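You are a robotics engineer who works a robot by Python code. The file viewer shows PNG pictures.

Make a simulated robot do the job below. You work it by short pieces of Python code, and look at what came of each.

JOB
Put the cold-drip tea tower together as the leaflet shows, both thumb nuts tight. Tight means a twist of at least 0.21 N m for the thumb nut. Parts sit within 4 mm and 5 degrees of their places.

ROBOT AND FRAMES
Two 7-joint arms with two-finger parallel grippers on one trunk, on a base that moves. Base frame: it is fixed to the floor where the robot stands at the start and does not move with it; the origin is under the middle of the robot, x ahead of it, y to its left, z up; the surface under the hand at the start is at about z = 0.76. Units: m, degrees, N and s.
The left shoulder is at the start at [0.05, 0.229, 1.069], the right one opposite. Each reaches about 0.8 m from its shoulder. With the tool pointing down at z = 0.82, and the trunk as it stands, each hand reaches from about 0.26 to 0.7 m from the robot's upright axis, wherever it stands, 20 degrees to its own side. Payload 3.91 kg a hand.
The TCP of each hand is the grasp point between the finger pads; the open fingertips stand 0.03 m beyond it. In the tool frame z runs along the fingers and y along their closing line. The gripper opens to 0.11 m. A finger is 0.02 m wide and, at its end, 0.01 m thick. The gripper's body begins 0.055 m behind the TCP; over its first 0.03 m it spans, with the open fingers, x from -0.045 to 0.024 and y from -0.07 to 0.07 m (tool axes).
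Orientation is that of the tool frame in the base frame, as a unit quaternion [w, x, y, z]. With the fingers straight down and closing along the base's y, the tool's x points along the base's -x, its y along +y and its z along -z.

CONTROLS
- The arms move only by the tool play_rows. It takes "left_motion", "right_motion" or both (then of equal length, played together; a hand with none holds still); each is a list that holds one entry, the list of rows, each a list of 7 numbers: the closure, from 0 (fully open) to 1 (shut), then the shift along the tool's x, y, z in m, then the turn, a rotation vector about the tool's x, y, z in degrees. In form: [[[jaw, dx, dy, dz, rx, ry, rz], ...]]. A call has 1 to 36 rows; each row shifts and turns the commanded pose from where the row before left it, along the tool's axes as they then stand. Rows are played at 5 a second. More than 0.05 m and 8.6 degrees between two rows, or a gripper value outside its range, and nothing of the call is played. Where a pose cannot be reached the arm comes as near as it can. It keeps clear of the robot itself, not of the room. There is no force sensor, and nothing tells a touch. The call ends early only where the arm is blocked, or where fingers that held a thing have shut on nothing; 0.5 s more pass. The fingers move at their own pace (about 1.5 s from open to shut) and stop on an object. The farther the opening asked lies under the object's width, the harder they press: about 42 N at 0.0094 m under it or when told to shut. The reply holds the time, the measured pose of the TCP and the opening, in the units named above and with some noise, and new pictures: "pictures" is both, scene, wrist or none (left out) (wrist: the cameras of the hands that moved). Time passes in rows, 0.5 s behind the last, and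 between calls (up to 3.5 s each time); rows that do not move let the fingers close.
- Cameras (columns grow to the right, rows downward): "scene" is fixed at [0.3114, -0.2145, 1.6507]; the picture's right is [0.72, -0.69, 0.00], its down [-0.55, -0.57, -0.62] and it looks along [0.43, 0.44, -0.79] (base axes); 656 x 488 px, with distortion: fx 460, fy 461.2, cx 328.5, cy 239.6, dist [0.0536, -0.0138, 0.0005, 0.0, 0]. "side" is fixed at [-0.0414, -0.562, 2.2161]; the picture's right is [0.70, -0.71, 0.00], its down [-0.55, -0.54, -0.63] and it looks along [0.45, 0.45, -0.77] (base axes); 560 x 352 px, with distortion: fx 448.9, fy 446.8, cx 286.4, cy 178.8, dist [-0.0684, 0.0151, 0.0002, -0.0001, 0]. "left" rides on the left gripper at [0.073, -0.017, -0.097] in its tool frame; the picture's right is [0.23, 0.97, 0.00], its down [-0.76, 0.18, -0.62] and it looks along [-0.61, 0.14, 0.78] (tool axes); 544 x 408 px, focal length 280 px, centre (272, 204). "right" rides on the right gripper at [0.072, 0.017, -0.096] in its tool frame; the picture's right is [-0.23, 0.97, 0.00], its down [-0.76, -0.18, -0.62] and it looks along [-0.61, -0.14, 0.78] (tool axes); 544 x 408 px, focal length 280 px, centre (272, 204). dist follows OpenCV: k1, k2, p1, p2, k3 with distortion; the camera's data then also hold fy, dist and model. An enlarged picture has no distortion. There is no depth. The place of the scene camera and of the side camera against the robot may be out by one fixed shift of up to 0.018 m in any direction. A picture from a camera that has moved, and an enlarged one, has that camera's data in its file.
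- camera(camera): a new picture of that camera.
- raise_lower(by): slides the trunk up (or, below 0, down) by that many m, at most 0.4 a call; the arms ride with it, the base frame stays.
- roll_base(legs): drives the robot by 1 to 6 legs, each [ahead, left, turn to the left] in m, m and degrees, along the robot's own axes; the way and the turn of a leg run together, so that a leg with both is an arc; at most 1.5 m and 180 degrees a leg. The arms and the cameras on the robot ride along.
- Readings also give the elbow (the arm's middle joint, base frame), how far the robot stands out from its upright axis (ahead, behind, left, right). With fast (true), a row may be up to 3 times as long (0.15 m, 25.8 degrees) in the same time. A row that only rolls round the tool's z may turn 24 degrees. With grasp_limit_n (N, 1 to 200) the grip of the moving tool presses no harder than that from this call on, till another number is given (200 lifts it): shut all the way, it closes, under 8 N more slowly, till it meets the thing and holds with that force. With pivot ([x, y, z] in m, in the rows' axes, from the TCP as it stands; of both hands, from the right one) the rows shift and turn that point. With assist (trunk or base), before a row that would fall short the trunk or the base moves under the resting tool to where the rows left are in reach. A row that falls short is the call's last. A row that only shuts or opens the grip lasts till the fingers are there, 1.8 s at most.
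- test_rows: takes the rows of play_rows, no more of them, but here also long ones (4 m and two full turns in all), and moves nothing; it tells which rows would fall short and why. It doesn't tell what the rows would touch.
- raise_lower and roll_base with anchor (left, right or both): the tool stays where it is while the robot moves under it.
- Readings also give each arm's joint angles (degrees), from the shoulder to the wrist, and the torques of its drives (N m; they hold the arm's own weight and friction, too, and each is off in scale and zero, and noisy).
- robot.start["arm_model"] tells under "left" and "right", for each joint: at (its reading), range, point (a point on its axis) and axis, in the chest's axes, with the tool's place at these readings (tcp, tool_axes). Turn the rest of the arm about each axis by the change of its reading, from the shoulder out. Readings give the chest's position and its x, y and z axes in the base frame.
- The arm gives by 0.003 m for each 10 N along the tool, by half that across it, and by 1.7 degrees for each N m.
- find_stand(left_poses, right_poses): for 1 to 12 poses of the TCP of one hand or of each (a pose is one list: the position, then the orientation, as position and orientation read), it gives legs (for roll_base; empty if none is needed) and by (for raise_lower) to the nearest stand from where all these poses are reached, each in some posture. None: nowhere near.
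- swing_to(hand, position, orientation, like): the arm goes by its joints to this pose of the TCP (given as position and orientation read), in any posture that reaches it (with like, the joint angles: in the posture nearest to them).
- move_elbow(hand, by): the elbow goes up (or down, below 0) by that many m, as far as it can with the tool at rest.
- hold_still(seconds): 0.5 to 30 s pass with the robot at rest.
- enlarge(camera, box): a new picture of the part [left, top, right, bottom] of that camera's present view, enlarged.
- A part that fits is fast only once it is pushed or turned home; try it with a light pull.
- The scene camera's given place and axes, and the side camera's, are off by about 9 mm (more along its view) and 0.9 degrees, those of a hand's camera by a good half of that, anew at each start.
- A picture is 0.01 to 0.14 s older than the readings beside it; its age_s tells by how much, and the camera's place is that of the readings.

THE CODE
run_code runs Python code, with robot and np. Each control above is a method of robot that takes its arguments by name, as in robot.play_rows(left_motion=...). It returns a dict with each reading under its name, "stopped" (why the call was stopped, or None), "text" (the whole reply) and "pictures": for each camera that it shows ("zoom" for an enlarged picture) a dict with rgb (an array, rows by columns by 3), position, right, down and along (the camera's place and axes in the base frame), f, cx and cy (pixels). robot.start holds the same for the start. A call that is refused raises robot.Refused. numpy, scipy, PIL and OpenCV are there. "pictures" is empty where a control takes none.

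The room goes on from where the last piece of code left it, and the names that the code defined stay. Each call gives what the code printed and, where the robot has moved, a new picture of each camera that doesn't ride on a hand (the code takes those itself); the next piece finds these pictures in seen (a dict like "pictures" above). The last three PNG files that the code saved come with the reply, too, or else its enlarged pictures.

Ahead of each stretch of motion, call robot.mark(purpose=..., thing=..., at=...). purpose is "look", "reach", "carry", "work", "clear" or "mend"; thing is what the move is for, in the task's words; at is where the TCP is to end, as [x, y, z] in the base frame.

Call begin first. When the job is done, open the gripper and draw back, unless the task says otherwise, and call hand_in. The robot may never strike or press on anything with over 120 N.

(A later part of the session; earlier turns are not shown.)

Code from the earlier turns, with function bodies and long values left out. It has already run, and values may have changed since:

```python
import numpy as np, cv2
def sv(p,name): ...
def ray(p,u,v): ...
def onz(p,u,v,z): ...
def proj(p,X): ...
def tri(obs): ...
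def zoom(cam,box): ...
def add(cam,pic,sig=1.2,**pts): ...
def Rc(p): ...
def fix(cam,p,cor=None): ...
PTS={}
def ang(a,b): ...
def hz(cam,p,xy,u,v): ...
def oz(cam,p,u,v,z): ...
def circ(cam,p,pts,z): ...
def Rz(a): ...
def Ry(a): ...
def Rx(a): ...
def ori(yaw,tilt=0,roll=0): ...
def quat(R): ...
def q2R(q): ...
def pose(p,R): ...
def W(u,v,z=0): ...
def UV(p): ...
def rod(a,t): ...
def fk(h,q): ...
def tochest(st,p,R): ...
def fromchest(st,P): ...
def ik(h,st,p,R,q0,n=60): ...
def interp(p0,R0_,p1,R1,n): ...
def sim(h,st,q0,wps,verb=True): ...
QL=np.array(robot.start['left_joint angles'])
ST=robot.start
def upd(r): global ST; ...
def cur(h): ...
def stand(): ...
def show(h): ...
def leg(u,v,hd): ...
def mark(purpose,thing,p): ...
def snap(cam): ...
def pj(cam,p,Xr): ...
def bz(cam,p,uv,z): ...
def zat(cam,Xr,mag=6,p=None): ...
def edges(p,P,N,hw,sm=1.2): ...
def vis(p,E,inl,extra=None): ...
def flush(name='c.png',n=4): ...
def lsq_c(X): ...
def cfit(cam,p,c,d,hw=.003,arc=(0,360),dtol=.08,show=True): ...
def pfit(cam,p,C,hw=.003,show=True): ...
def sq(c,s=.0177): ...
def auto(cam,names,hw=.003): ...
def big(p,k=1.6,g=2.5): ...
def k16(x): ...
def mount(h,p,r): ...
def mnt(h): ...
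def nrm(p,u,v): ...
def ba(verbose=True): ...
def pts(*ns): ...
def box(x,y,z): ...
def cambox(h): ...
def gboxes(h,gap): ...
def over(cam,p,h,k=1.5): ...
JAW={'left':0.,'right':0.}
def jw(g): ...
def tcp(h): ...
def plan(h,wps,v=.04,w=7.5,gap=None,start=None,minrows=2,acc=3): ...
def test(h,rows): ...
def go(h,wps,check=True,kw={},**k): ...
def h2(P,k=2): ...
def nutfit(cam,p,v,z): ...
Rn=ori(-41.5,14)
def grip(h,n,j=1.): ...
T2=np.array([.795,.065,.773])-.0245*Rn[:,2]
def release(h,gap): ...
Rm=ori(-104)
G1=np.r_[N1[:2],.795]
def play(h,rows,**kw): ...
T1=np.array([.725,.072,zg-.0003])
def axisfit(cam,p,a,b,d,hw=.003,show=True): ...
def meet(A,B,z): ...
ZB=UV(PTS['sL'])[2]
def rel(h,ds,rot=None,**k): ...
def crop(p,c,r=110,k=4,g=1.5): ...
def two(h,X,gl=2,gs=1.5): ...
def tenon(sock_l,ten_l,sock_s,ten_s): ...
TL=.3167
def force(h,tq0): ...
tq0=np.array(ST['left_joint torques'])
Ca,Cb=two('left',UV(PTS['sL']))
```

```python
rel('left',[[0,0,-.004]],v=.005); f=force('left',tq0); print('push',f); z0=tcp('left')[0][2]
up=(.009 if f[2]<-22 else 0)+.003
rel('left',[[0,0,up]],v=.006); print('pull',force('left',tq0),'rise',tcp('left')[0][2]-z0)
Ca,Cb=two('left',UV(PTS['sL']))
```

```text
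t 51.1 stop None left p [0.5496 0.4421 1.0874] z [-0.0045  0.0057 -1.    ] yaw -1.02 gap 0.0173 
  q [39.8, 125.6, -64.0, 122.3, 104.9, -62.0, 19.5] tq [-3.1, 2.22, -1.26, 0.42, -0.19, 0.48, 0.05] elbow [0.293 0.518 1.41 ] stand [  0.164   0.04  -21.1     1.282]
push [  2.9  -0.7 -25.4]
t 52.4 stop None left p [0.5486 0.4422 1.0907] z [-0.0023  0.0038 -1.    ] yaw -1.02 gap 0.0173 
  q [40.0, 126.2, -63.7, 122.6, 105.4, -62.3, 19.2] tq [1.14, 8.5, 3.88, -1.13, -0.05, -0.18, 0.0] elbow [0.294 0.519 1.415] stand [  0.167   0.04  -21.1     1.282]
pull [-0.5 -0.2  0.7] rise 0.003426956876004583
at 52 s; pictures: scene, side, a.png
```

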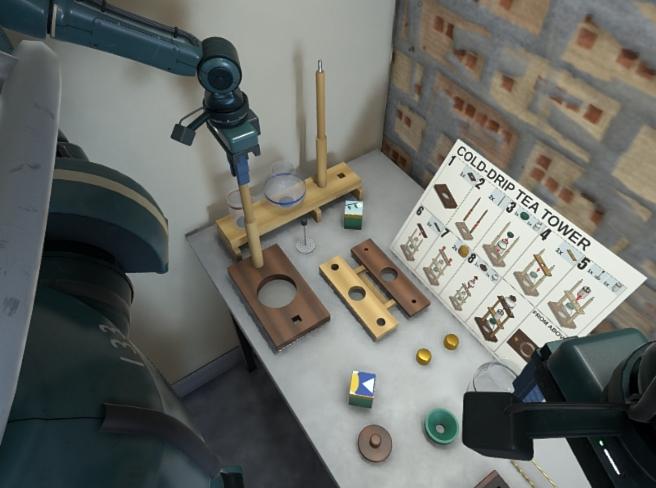

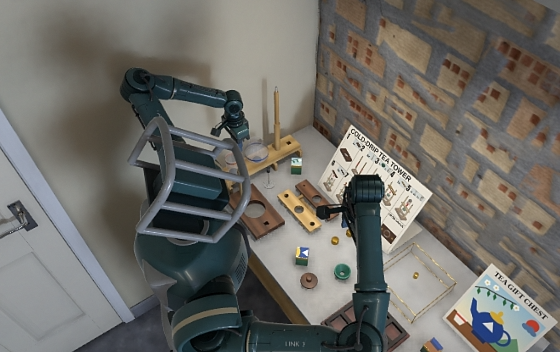

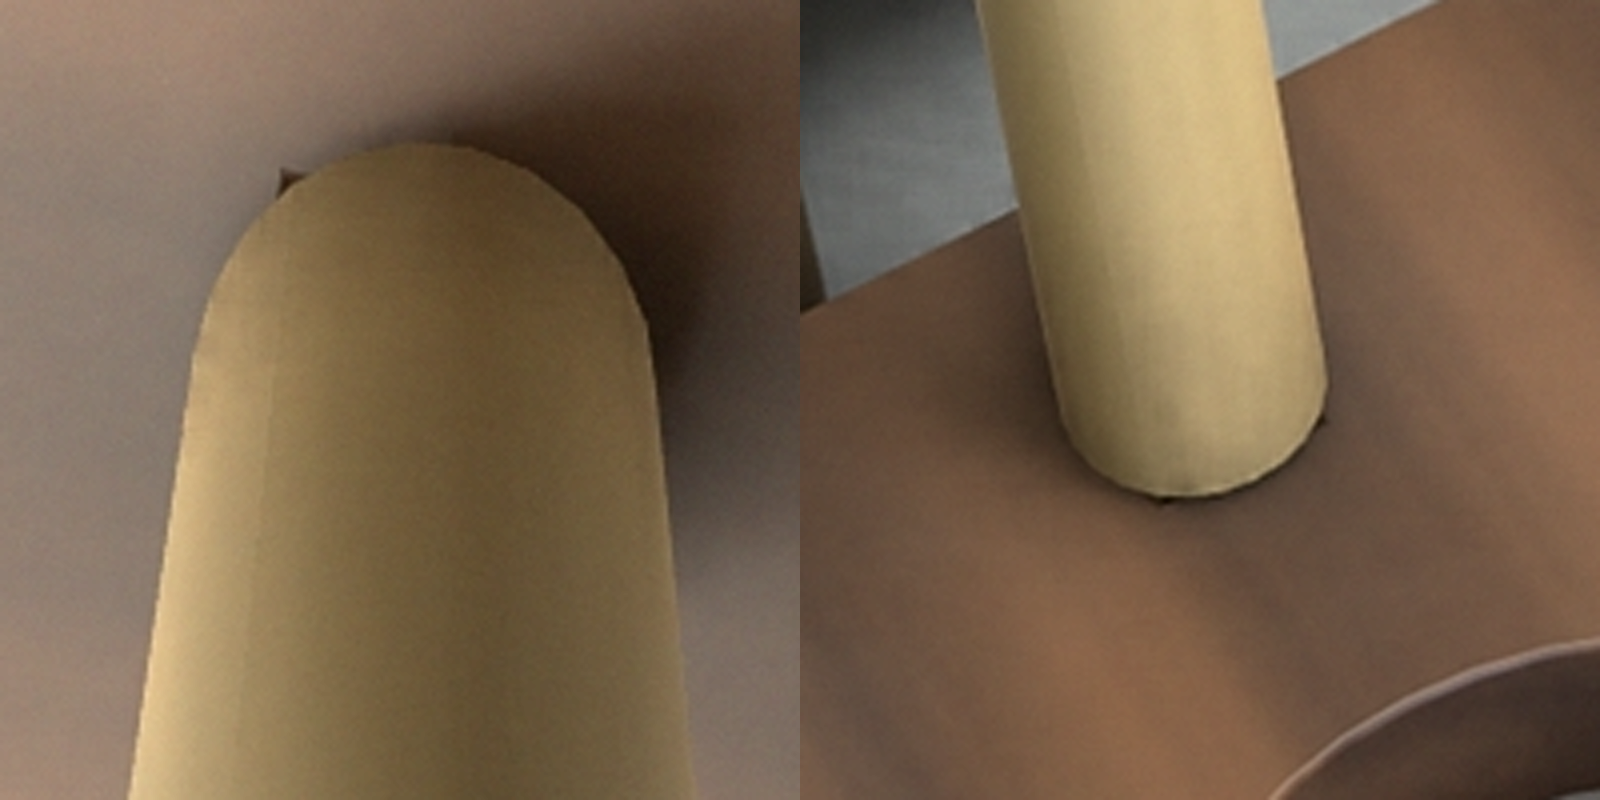

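```python
def step(h,dz,n=2,j=None):
    play(h,[[JAW[h] if j is None else j,0,0,-dz/n,0,0,0]]*n); print('dz',dz,'z',round(tcp(h)[0][2],4),'F',force(h,tq0))
rel('left',[[0,0,.028]],v=.01)
rel('left',[[0,0,-.012]],v=.006); print(force('left',tq0))
assert force('left',tq0)[2]>-5
for dz in(-.012,-.004,-.002): step('left',dz)
Ca,Cb=two('left',UV(PTS['sL']))
```

```text
t 53.9 stop None left p [0.5498 0.4422 1.1185] z [-0.0043  0.0037 -1.    ] yaw -1.02 gap 0.0173 
  q [41.2, 128.5, -60.0, 122.4, 108.9, -66.6, 17.7] tq [1.2, 8.51, 4.07, -1.21, -0.06, -0.09, 0.05] elbow [0.283 0.513 1.424] stand [  0.167   0.04  -21.1     1.283]
t 55.4 stop None left p [0.5487 0.4422 1.1067] z [-0.0023  0.0038 -1.    ] yaw -1.02 gap 0.0173 
  q [40.9, 127.7, -61.9, 122.6, 107.5, -64.5, 18.1] tq [0.82, 8.29, 3.66, -1.11, 0.04, -0.08, 0.06] elbow [0.286 0.513 1.42 ] stand [  0.167   0.04  -21.1     1.283]
[-0.1 -0.6 -0.5]
dz -0.012 z 1.0945 F [-0.1 -0.3 -0.9]
dz -0.004 z 1.0908 F [ 0.  -0.2 -1.5]
dz -0.002 z 1.0889 F [ 0.5  0.2 -2.5]
at 58 s; pictures: scene, side, a.png
```

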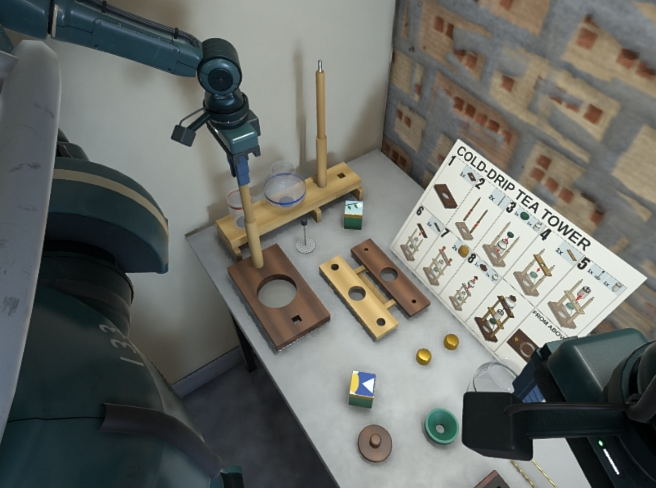

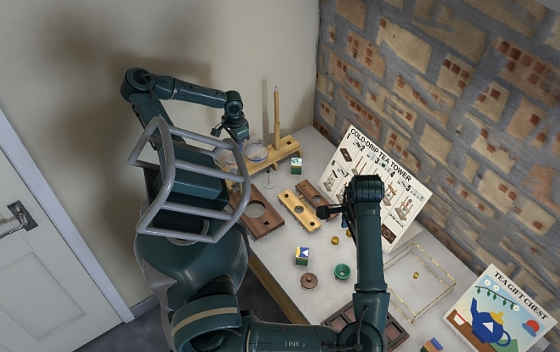

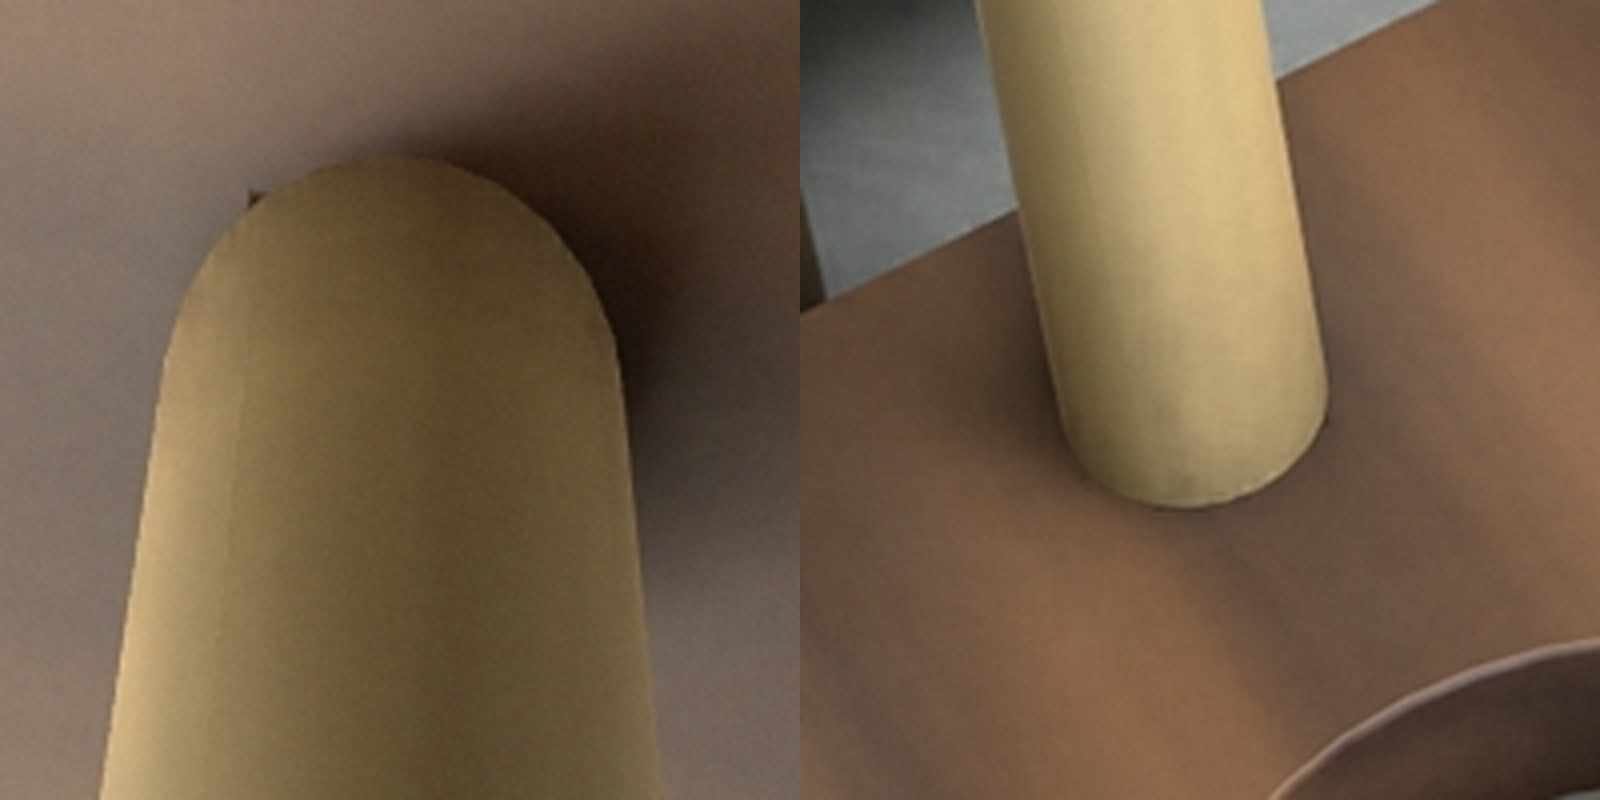

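```python
step('left',-.014,4); _,C1=two('left',UV(PTS['sL']))
step('left',.015,4); _,C2=two('left',UV(PTS['sL']))
sv(np.hstack([c['rgb'][300:600,200:600] for c in(Cb,C1,C2)]),'a.png')
```

```text
dz -0.014 z 1.0888 F [  3.2   0.3 -34. ]
dz 0.015 z 1.0894 F [-0.  -0.3 -1.4]
at 60 s; pictures: scene, side, a.png
```

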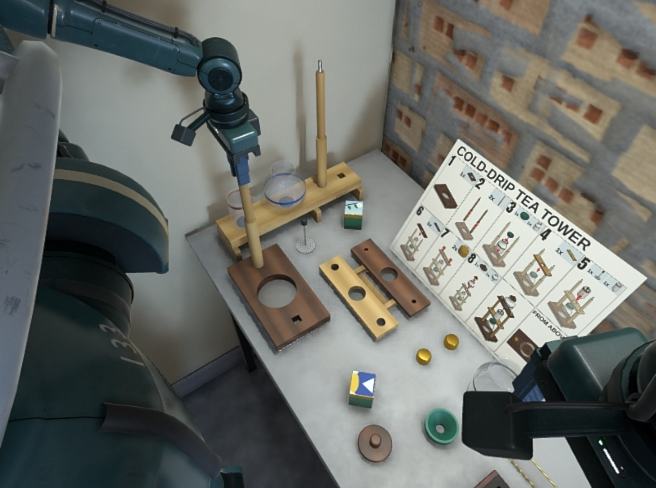

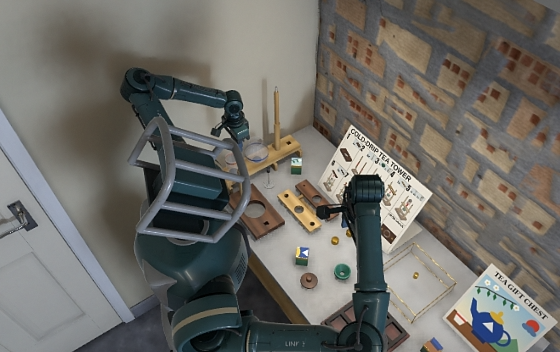

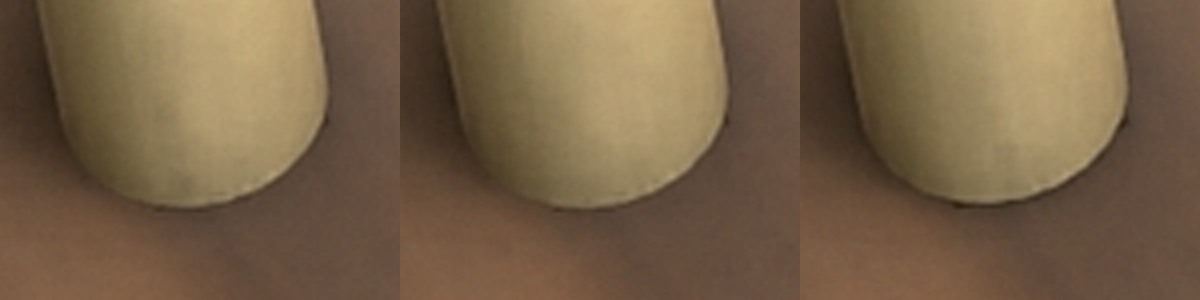

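```python
play('left',[[1,0,0,.0012,0,0,0],[1,0,0,0,0,0,0],[jw(.04),0,0,0,0,0,0]]); print(ST['left_finger_gap'])
P1=UV(PTS['p1']); t,R=tcp('left')
mark('reach','post',[P1[0],P1[1],1.119])
go('left',[(t+[0,0,.085],ori(0)),([.60,.462,1.205],ori(0)),([.76,.536,1.21],ori(0)),([P1[0],P1[1],1.203],ori(0))])
La=zat('left',P1,5); c,d,n=cfit('left',La,P1,.006,hw=.001,dtol=.15,show=False); print(c,d,n,P1); sv(np.hstack([snap('left')['rgb'],La['rgb']]),'a.png')
```

```text
0.0401
t 64.4 stop None left p [0.791  0.5485 1.2015] z [-0.0002  0.002  -1.    ] yaw -0.1 gap 0.0401 
  q [-48.3, 120.9, 17.5, 31.5, 129.6, -90.6, -19.7] tq [9.9, 8.75, 1.15, -2.57, -0.15, 0.03, 0.11] elbow [0.514 0.434 1.376] stand [  0.166   0.04  -21.1     1.282]
[0.7939 0.5512 1.1605] 0.005971427836190793 67 [0.7933 0.55   1.1605]
at 64 s; pictures: scene, side, a.png
```

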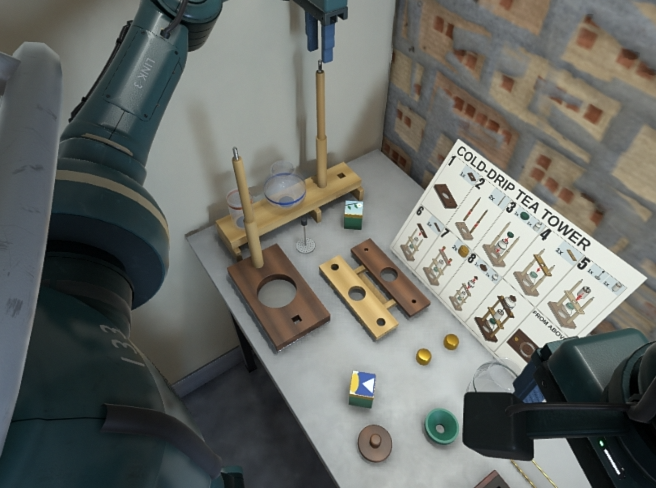

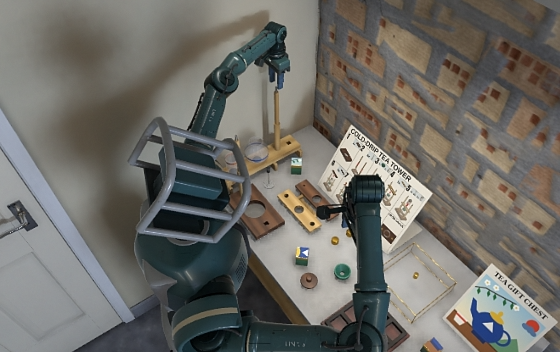

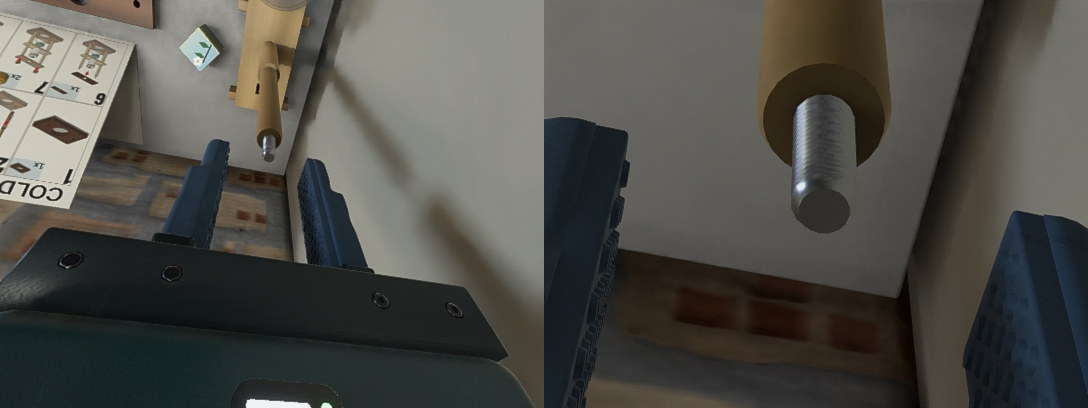

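```python
add('left',La,sig=1,p1=pj('left',La,c))
GP=np.array([.7932,.5503,1.119])
go('left',[(GP+[0,0,.04],ori(0)),(GP,ori(0))],v=.025)
t,R=tcp('left'); assert np.linalg.norm(t[:2]-[.7936,.5506])<.003
g=grip('left',200); assert .015<g<.02
ZG=tcp('left')[0][2]; print(ZG)
SR=UV(PTS['sR']); mark('carry','post',[SR[0],SR[1],1.088])
rel('left',[[0,0,.048]],v=.014)
sv(big(zat('scene',[.7935,.5507,.85],6),1.2,1.4),'a.png')
```

```text
t 65.8 stop None left p [0.7949 0.551  1.1189] z [-0.0003  0.004  -1.    ] yaw -0.1 gap 0.0401 
  q [-56.6, 117.1, 19.9, 36.8, 130.7, -80.3, -18.1] tq [9.78, 7.45, 1.68, -2.66, -0.12, -0.01, 0.07] elbow [0.519 0.446 1.347] stand [  0.166   0.041 -21.1     1.282]
gap 0.0171 t 66.6
1.1187271917223587
t 68.3 stop None left p [0.7953 0.5504 1.1683] z [-0.0002  0.002  -1.    ] yaw -0.1 gap 0.0171 
  q [-51.9, 118.9, 19.7, 33.4, 129.0, -86.7, -19.0] tq [9.58, 9.2, 1.6, -3.26, -0.16, -0.09, 0.08] elbow [0.517 0.438 1.362] stand [  0.166   0.041 -21.1     1.282]
at 68 s; pictures: scene, side, a.png
```

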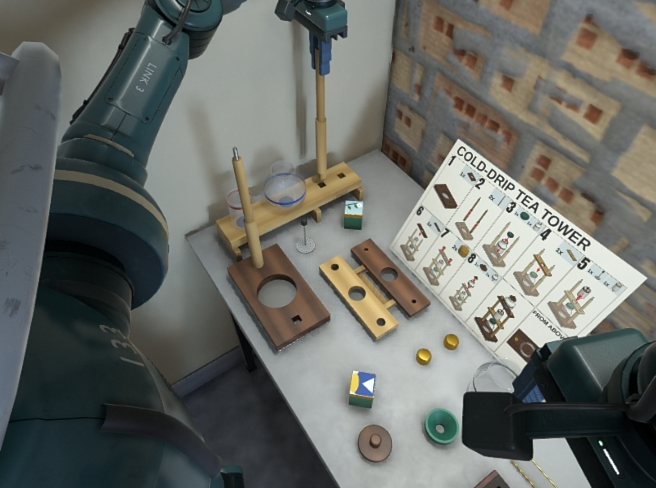

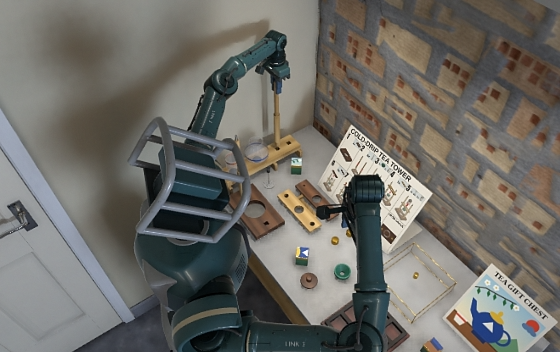

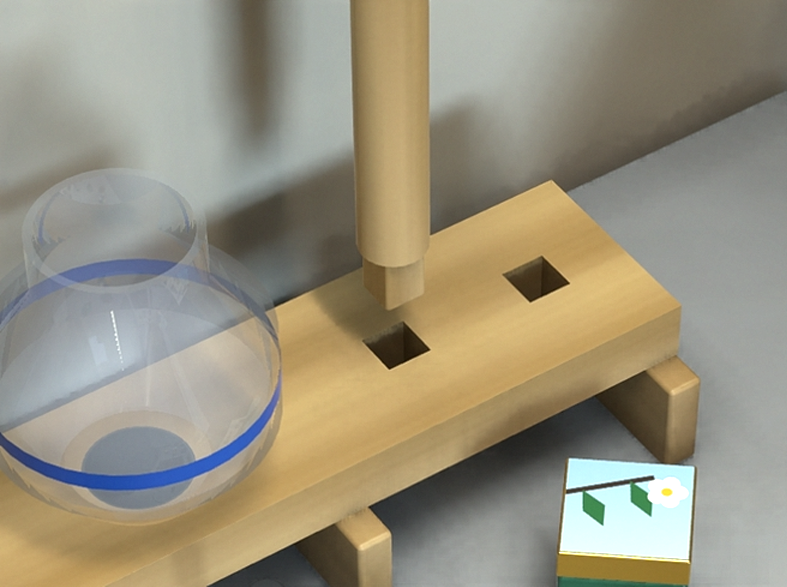

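```python
go('left',[([.79,.47,1.169],ori(0)),([.735,.36,1.166],ori(0)),([.60,.285,1.158],ori(-.8)),([SR[0],SR[1],1.145],ori(-.8)),([SR[0],SR[1],1.122],ori(-.8))],v=.035)
Ca,Cb=two('left',SR)
```

```text
t 71.7 stop None left p [0.55   0.274  1.1231] z [ 0.0003 -0.004  -1.    ] yaw -1.02 gap 0.0171 
  q [11.9, 119.4, -18.9, 137.3, 107.2, -65.7, 55.6] tq [3.93, 7.9, 3.5, -1.44, 0.0, -0.13, 0.06] elbow [0.381 0.495 1.43 ] stand [  0.166   0.041 -21.1     1.282]
at 72 s; pictures: scene, side, a.png
```

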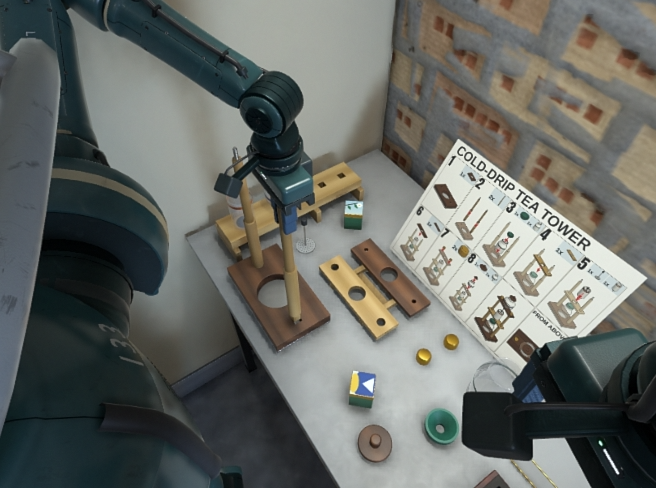

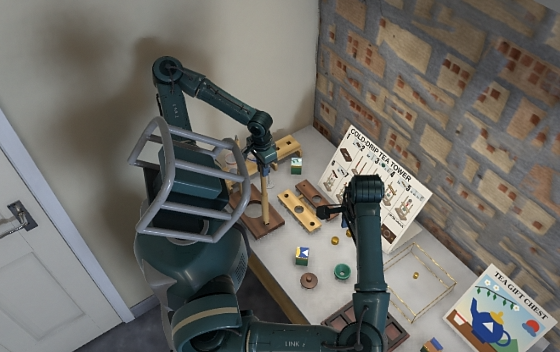

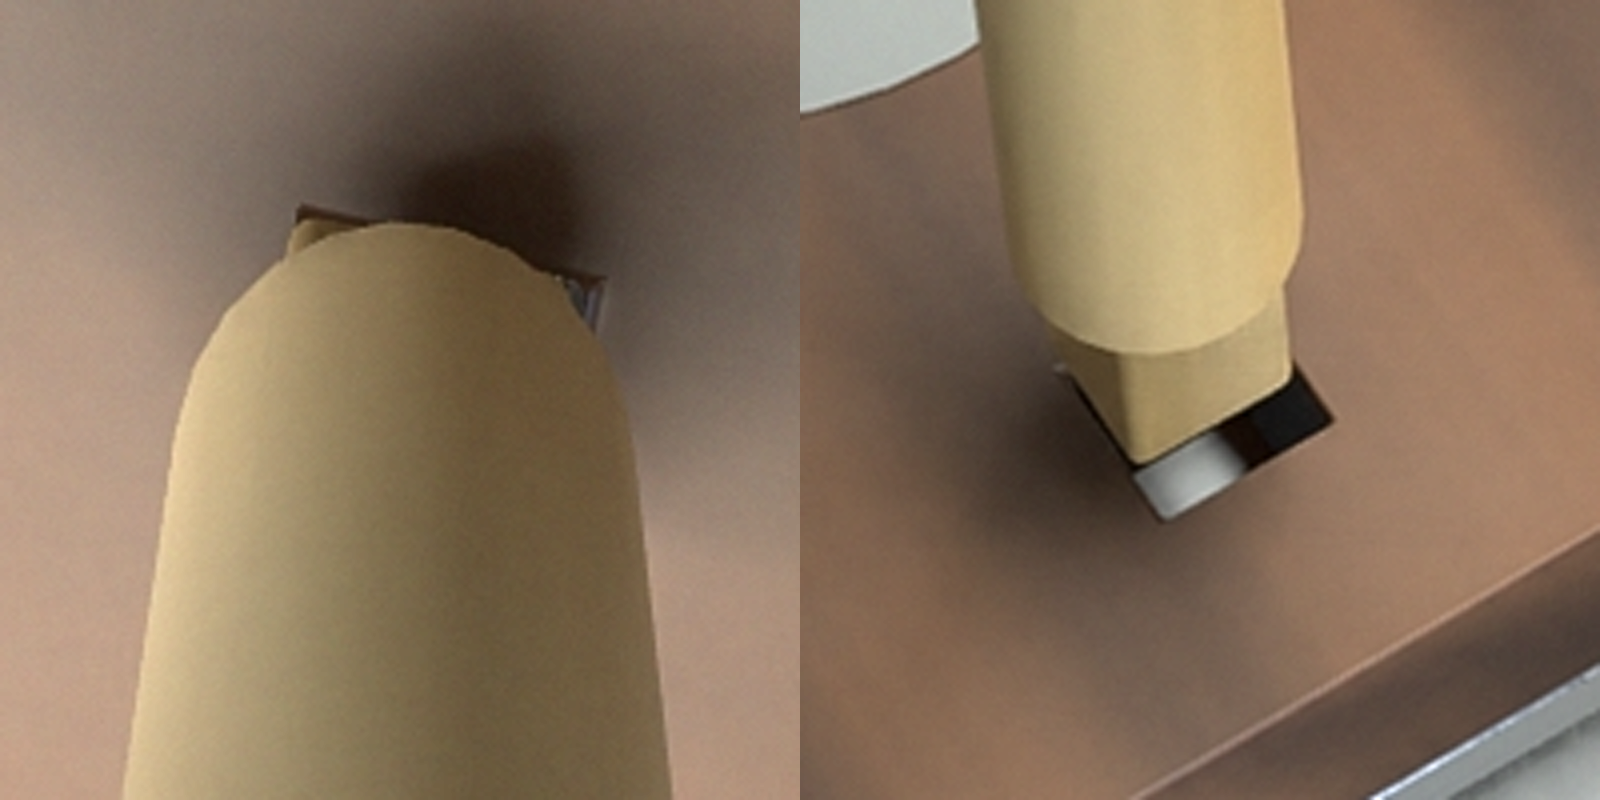

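```python
tenon([(300,204),(609,279)],[(295,219),(566,283)],[(1053,367),(1336,421)],[(1049,331),(1295,381)])
zt=tcp('left')[0][2]-TL+.001
X=bz('left',Ca,[(300,204),(609,279)],ZB); Y=bz('left',Ca,[(295,219),(566,283)],zt); off=Y.mean(0)+[.0078,0,0]-X.mean(0)-[.0091,0,0]; print(off)
rel('left',[[-off[0],-off[1],-.005],[-off[0],-off[1],.003-off[2]]],v=.005)
tq0=np.array(ST['left_joint torques']); Ca,Cb=two('left',SR)
```

```text
left [-2.4979 -1.591  11.618 ] w 0.0181 0.0154 yaw 0.3
scene [-2.5225 -1.7006 11.618 ] yaw -0.8
left [-2.682  -1.6202 12.618 ] w 0.0181 0.0154 yaw 0.3
scene [-2.7651 -2.2139 12.618 ] yaw -0.8
[-0.0026 -0.0016  0.0126]
t 72.9 stop None left p [0.5512 0.2761 1.1133] z [ 0.0003 -0.004  -1.    ] yaw -1.02 gap 0.0171 
  q [10.5, 118.5, -19.7, 136.8, 105.2, -64.7, 55.9] tq [4.19, 7.71, 3.1, -1.14, -0.09, 0.04, 0.04] elbow [0.386 0.499 1.427] stand [  0.166   0.041 -21.1     1.282]
at 73 s; pictures: scene, side, a.png
```

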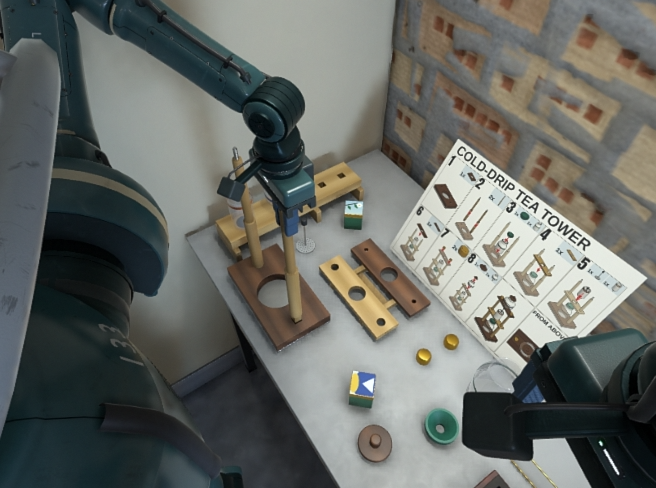

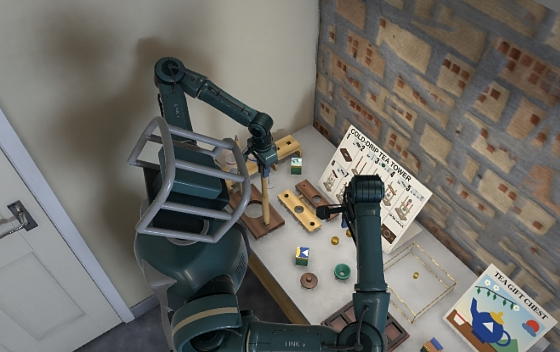

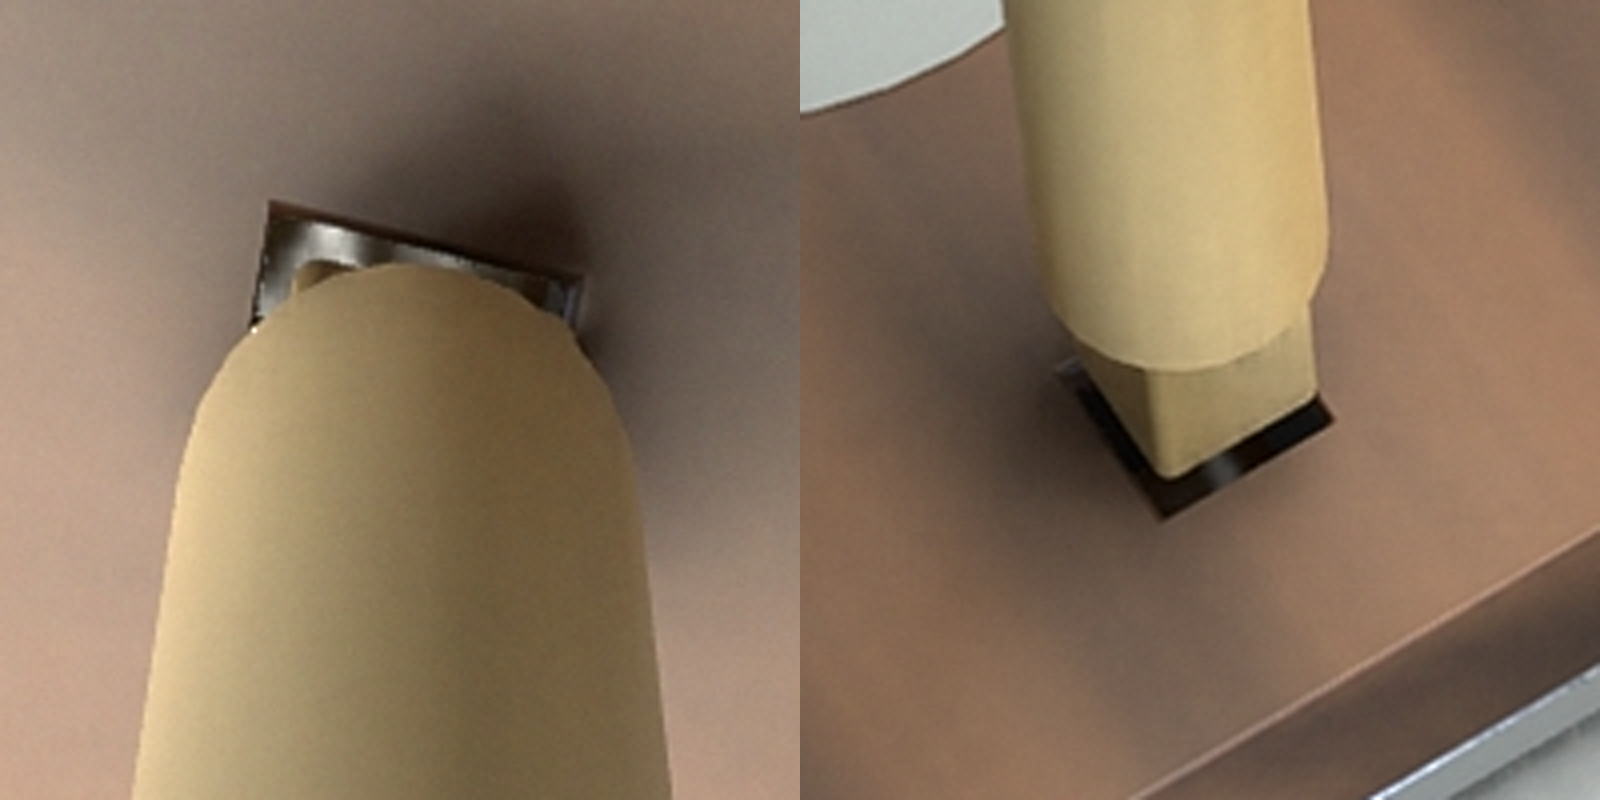

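```python
tenon([(269,197),(587,275)],[(301,259),(573,324)],[(1053,367),(1336,421)],[(1075,346),(1320,394)])
zt=tcp('left')[0][2]-TL+.0005
X=bz('left',Ca,[(269,197),(587,275)],ZB); Y=bz('left',Ca,[(301,259),(573,324)],zt); off=Y.mean(0)+[.0078,0,0]-X.mean(0)-[.0091,0,0]; print(off)
k=.8
rel('left',[[-k*off[0],-k*off[1],-.001],[-k*off[0],-k*off[1],-.004-off[2]]],v=.003)
print(force('left',tq0)); Ca,Cb=two('left',SR)
```

```text
left [0.8748 0.968  2.3419] w 0.0181 0.0155 yaw 0.3
scene [0.8592 0.6689 2.3419] yaw -0.3
left [0.6912 0.9385 3.3419] w 0.0181 0.0155 yaw 0.3
scene [0.6153 0.1584 3.3419] yaw -0.3
[0.0008 0.001  0.0028]
t 74.2 stop None left p [0.5514 0.2736 1.1065] z [ 0.0003 -0.004  -1.    ] yaw -1.02 gap 0.0171 
  q [9.0, 117.7, -19.5, 137.1, 103.4, -64.0, 57.1] tq [4.45, 7.68, 2.94, -0.93, -0.07, 0.03, 0.07] elbow [0.393 0.497 1.422] stand [  0.166   0.041 -21.1     1.282]
[-0.2 -0.1 -0.1]
at 74 s; pictures: scene, side, a.png
```

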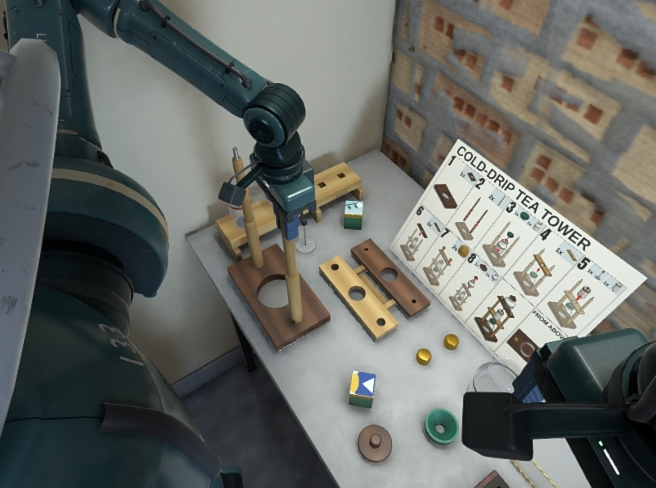

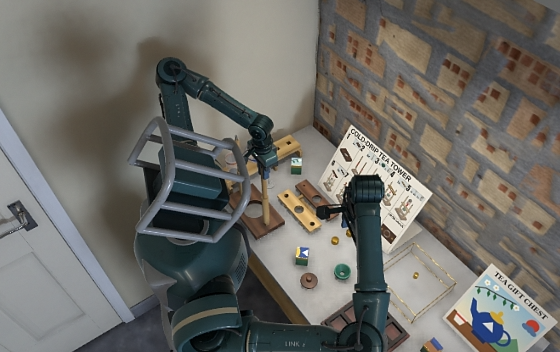

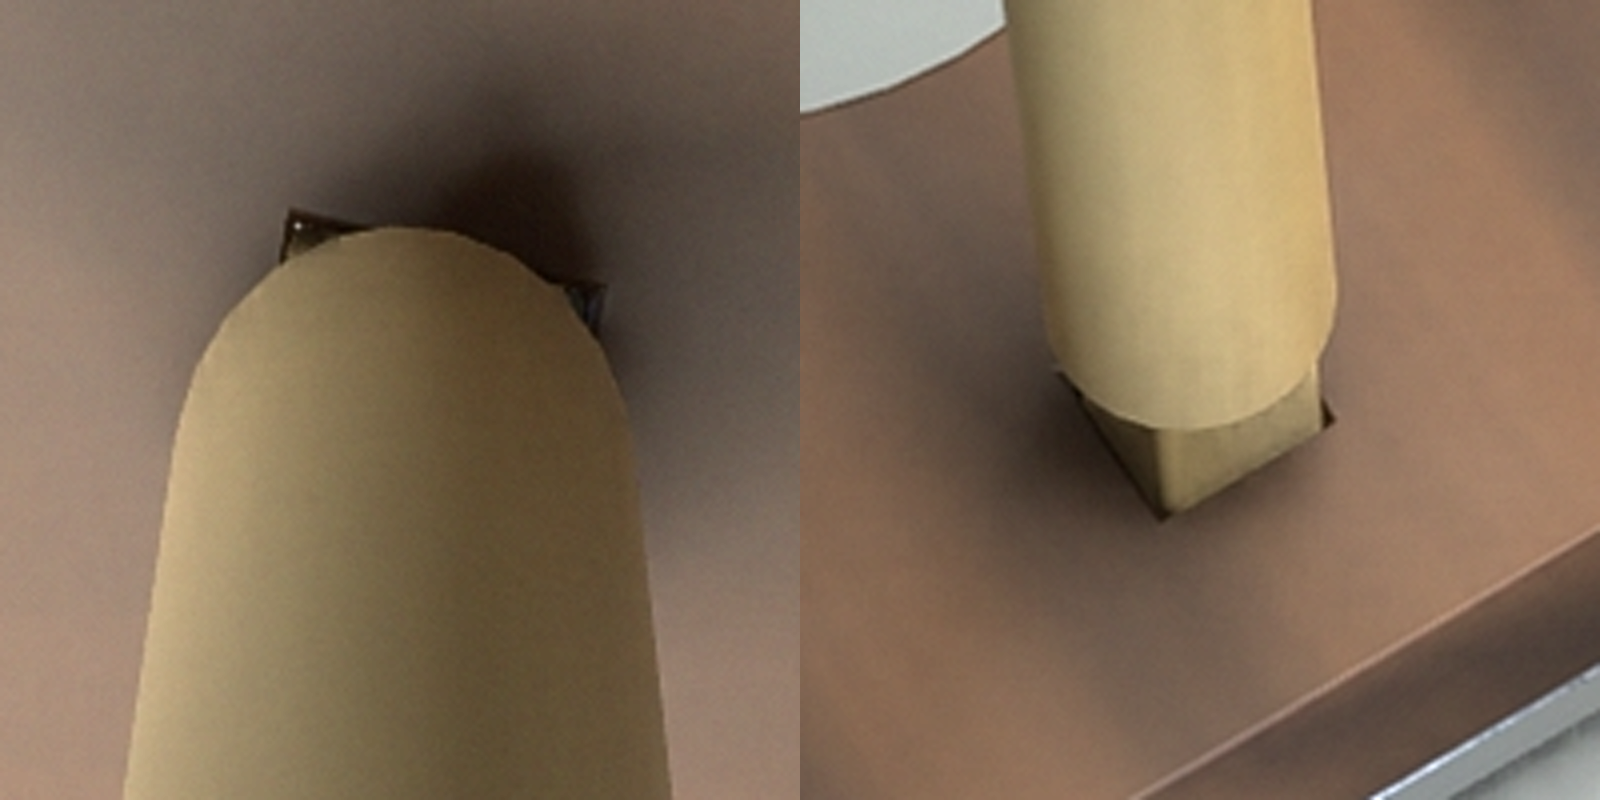

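```python
mark('work','post',[SR[0],SR[1],1.088])
rel('left',[[0,.0004,-.012],[0,.0004,-.024]],v=.008); print(force('left',tq0))
ex=tcp('left')[0][2]-(1.1065-.024)
play('left',[[1,0,0,-float(ex)+.0005,0,0,0],[1,0,0,0,0,0,0],[jw(.04),0,0,0,0,0,0]]); show('left')
Ca,Cb=two('left',SR)
print('check 1 -> [-48.5,70.4,74.4,94.1,77.8,-114.5,-22.3]'); sim('left',(.166,.153,-52.1,1.07),QL,[('a',[.81,.34,.94],ori(-58))])
print('check 2 -> [12.6,106.1,-62.5,80.6,121.7,-47.4,-84.9]'); sim('left',(.166,.153,-52.1,1.159),[13.4,57.6,-19.4,94.1,52.6,-76.3,25.0],[('a',T2+[0,0,.04],Rn),('b',[.79,.22,.87],ori(-75)),('c',[.825,.365,.865],ori(-102)),('d',G1+[0,0,.05],Rm)])
print('check 3 -> [17.8,57,-26.2,98.5,58.5,-89.8,23.3]'); sim('left',(.166,.153,-52.1,1.159),[11.3,98.9,-62.7,75.6,118.6,-44.8,-84.3],[('a',G1+[0,0,.05],Rm),('b',[.80,.30,.86],ori(-92)),('c',[.735,.11,.85],ori(-55)),('d',T1,ori(-50))])
print('check 4 -> [37.1,116.9,-60.3,48.6,118.6,-89.8,-10]'); sim('left',(.166,.153,-52.1,1.282),[19.5,76.0,-14.0,109.6,79.2,-99.7,34.8],[('a',[.79,.33,1.19],ori(-18)),('b',[.845,.51,1.21],ori(-2)),('c',[.854,.552,1.203],ori(0))]);
```

```text
t 75.6 stop None left p [0.551  0.2737 1.0905] z [ 0.0023 -0.0038 -1.    ] yaw -1.02 gap 0.0171 
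  q [5.9, 115.8, -19.9, 137.1, 99.4, -62.5, 58.8] tq [1.28, 6.62, 0.28, 0.01, -0.17, -0.05, 0.0] elbow [0.401 0.496 1.411] stand [  0.164   0.039 -21.1     1.284]
[ -0.4   0.4 -12.7]
t 76.7 stop None left p [0.5514 0.2757 1.0889] z [ 0.0005 -0.006  -1.    ] yaw -0.91 gap 0.0397 
  q [6.6, 116.1, -20.5, 137.2, 99.7, -62.3, 58.5] tq [4.05, 8.25, 3.13, -0.51, -0.06, -0.06, 0.1] elbow [0.399 0.497 1.413] stand [  0.165   0.04  -21.1     1.283]
check 1 -> [-48.5,70.4,74.4,94.1,77.8,-114.5,-22.3]
a        err 0.0001 end 0.0000 q [ -52   71   77   94   79 -113  -22] elbow [0.575 0.488 1.015] vmax 0.488
check 2 -> [12.6,106.1,-62.5,80.6,121.7,-47.4,-84.9]
a        err 0.0000 end 0.0000 q [ 15  60 -18  98  55 -81  26] elbow [0.625 0.37  1.011] vmax 0.37
b        err 0.0000 end 0.0000 q [-29  75  23  99  76 -86 -20] elbow [0.604 0.455 1.088] vmax 0.455
c        err 0.0000 end 0.0000 q [-44  63  49  86  71 -91 -74] elbow [0.552 0.49  1.057] vmax 0.49
d        err 0.0000 end 0.0000 q [-43  63  46  80  71 -87 -80] elbow [0.554 0.488 1.057] vmax 0.49
check 3 -> [17.8,57,-26.2,98.5,58.5,-89.8,23.3]
a        err 0.0000 end 0.0000 q [ 13 106 -62  80 121 -48 -85] elbow [0.613 0.445 1.228] vmax 0.445
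b        err 0.0000 end 0.0000 q [  7 109 -49  96 110 -48 -51] elbow [0.615 0.436 1.244] vmax 0.444
c        err 0.0000 end 0.0000 q [ 14  69 -21 105  69 -90  19] elbow [0.633 0.393 1.049] vmax 0.433
d        err 0.0000 end 0.0000 q [ 19  58 -28  98  59 -89  24] elbow [0.625 0.355 1.   ] vmax 0.389
check 4 -> [37.1,116.9,-60.3,48.6,118.6,-89.8,-10]
a        err 0.0001 end 0.0000 q [ 32 126 -48  98 119 -78  15] elbow [0.533 0.476 1.434] vmax 0.476
b        err 0.0000 end 0.0000 q [ 35 122 -60  61 122 -86  -4] elbow [0.546 0.482 1.409] vmax 0.485
c        err 0.0001 end 0.0001 q [ 35 117 -61  48 122 -88 -11] elbow [0.562 0.479 1.391] vmax 0.482
at 77 s; pictures: scene, side, a.png
```

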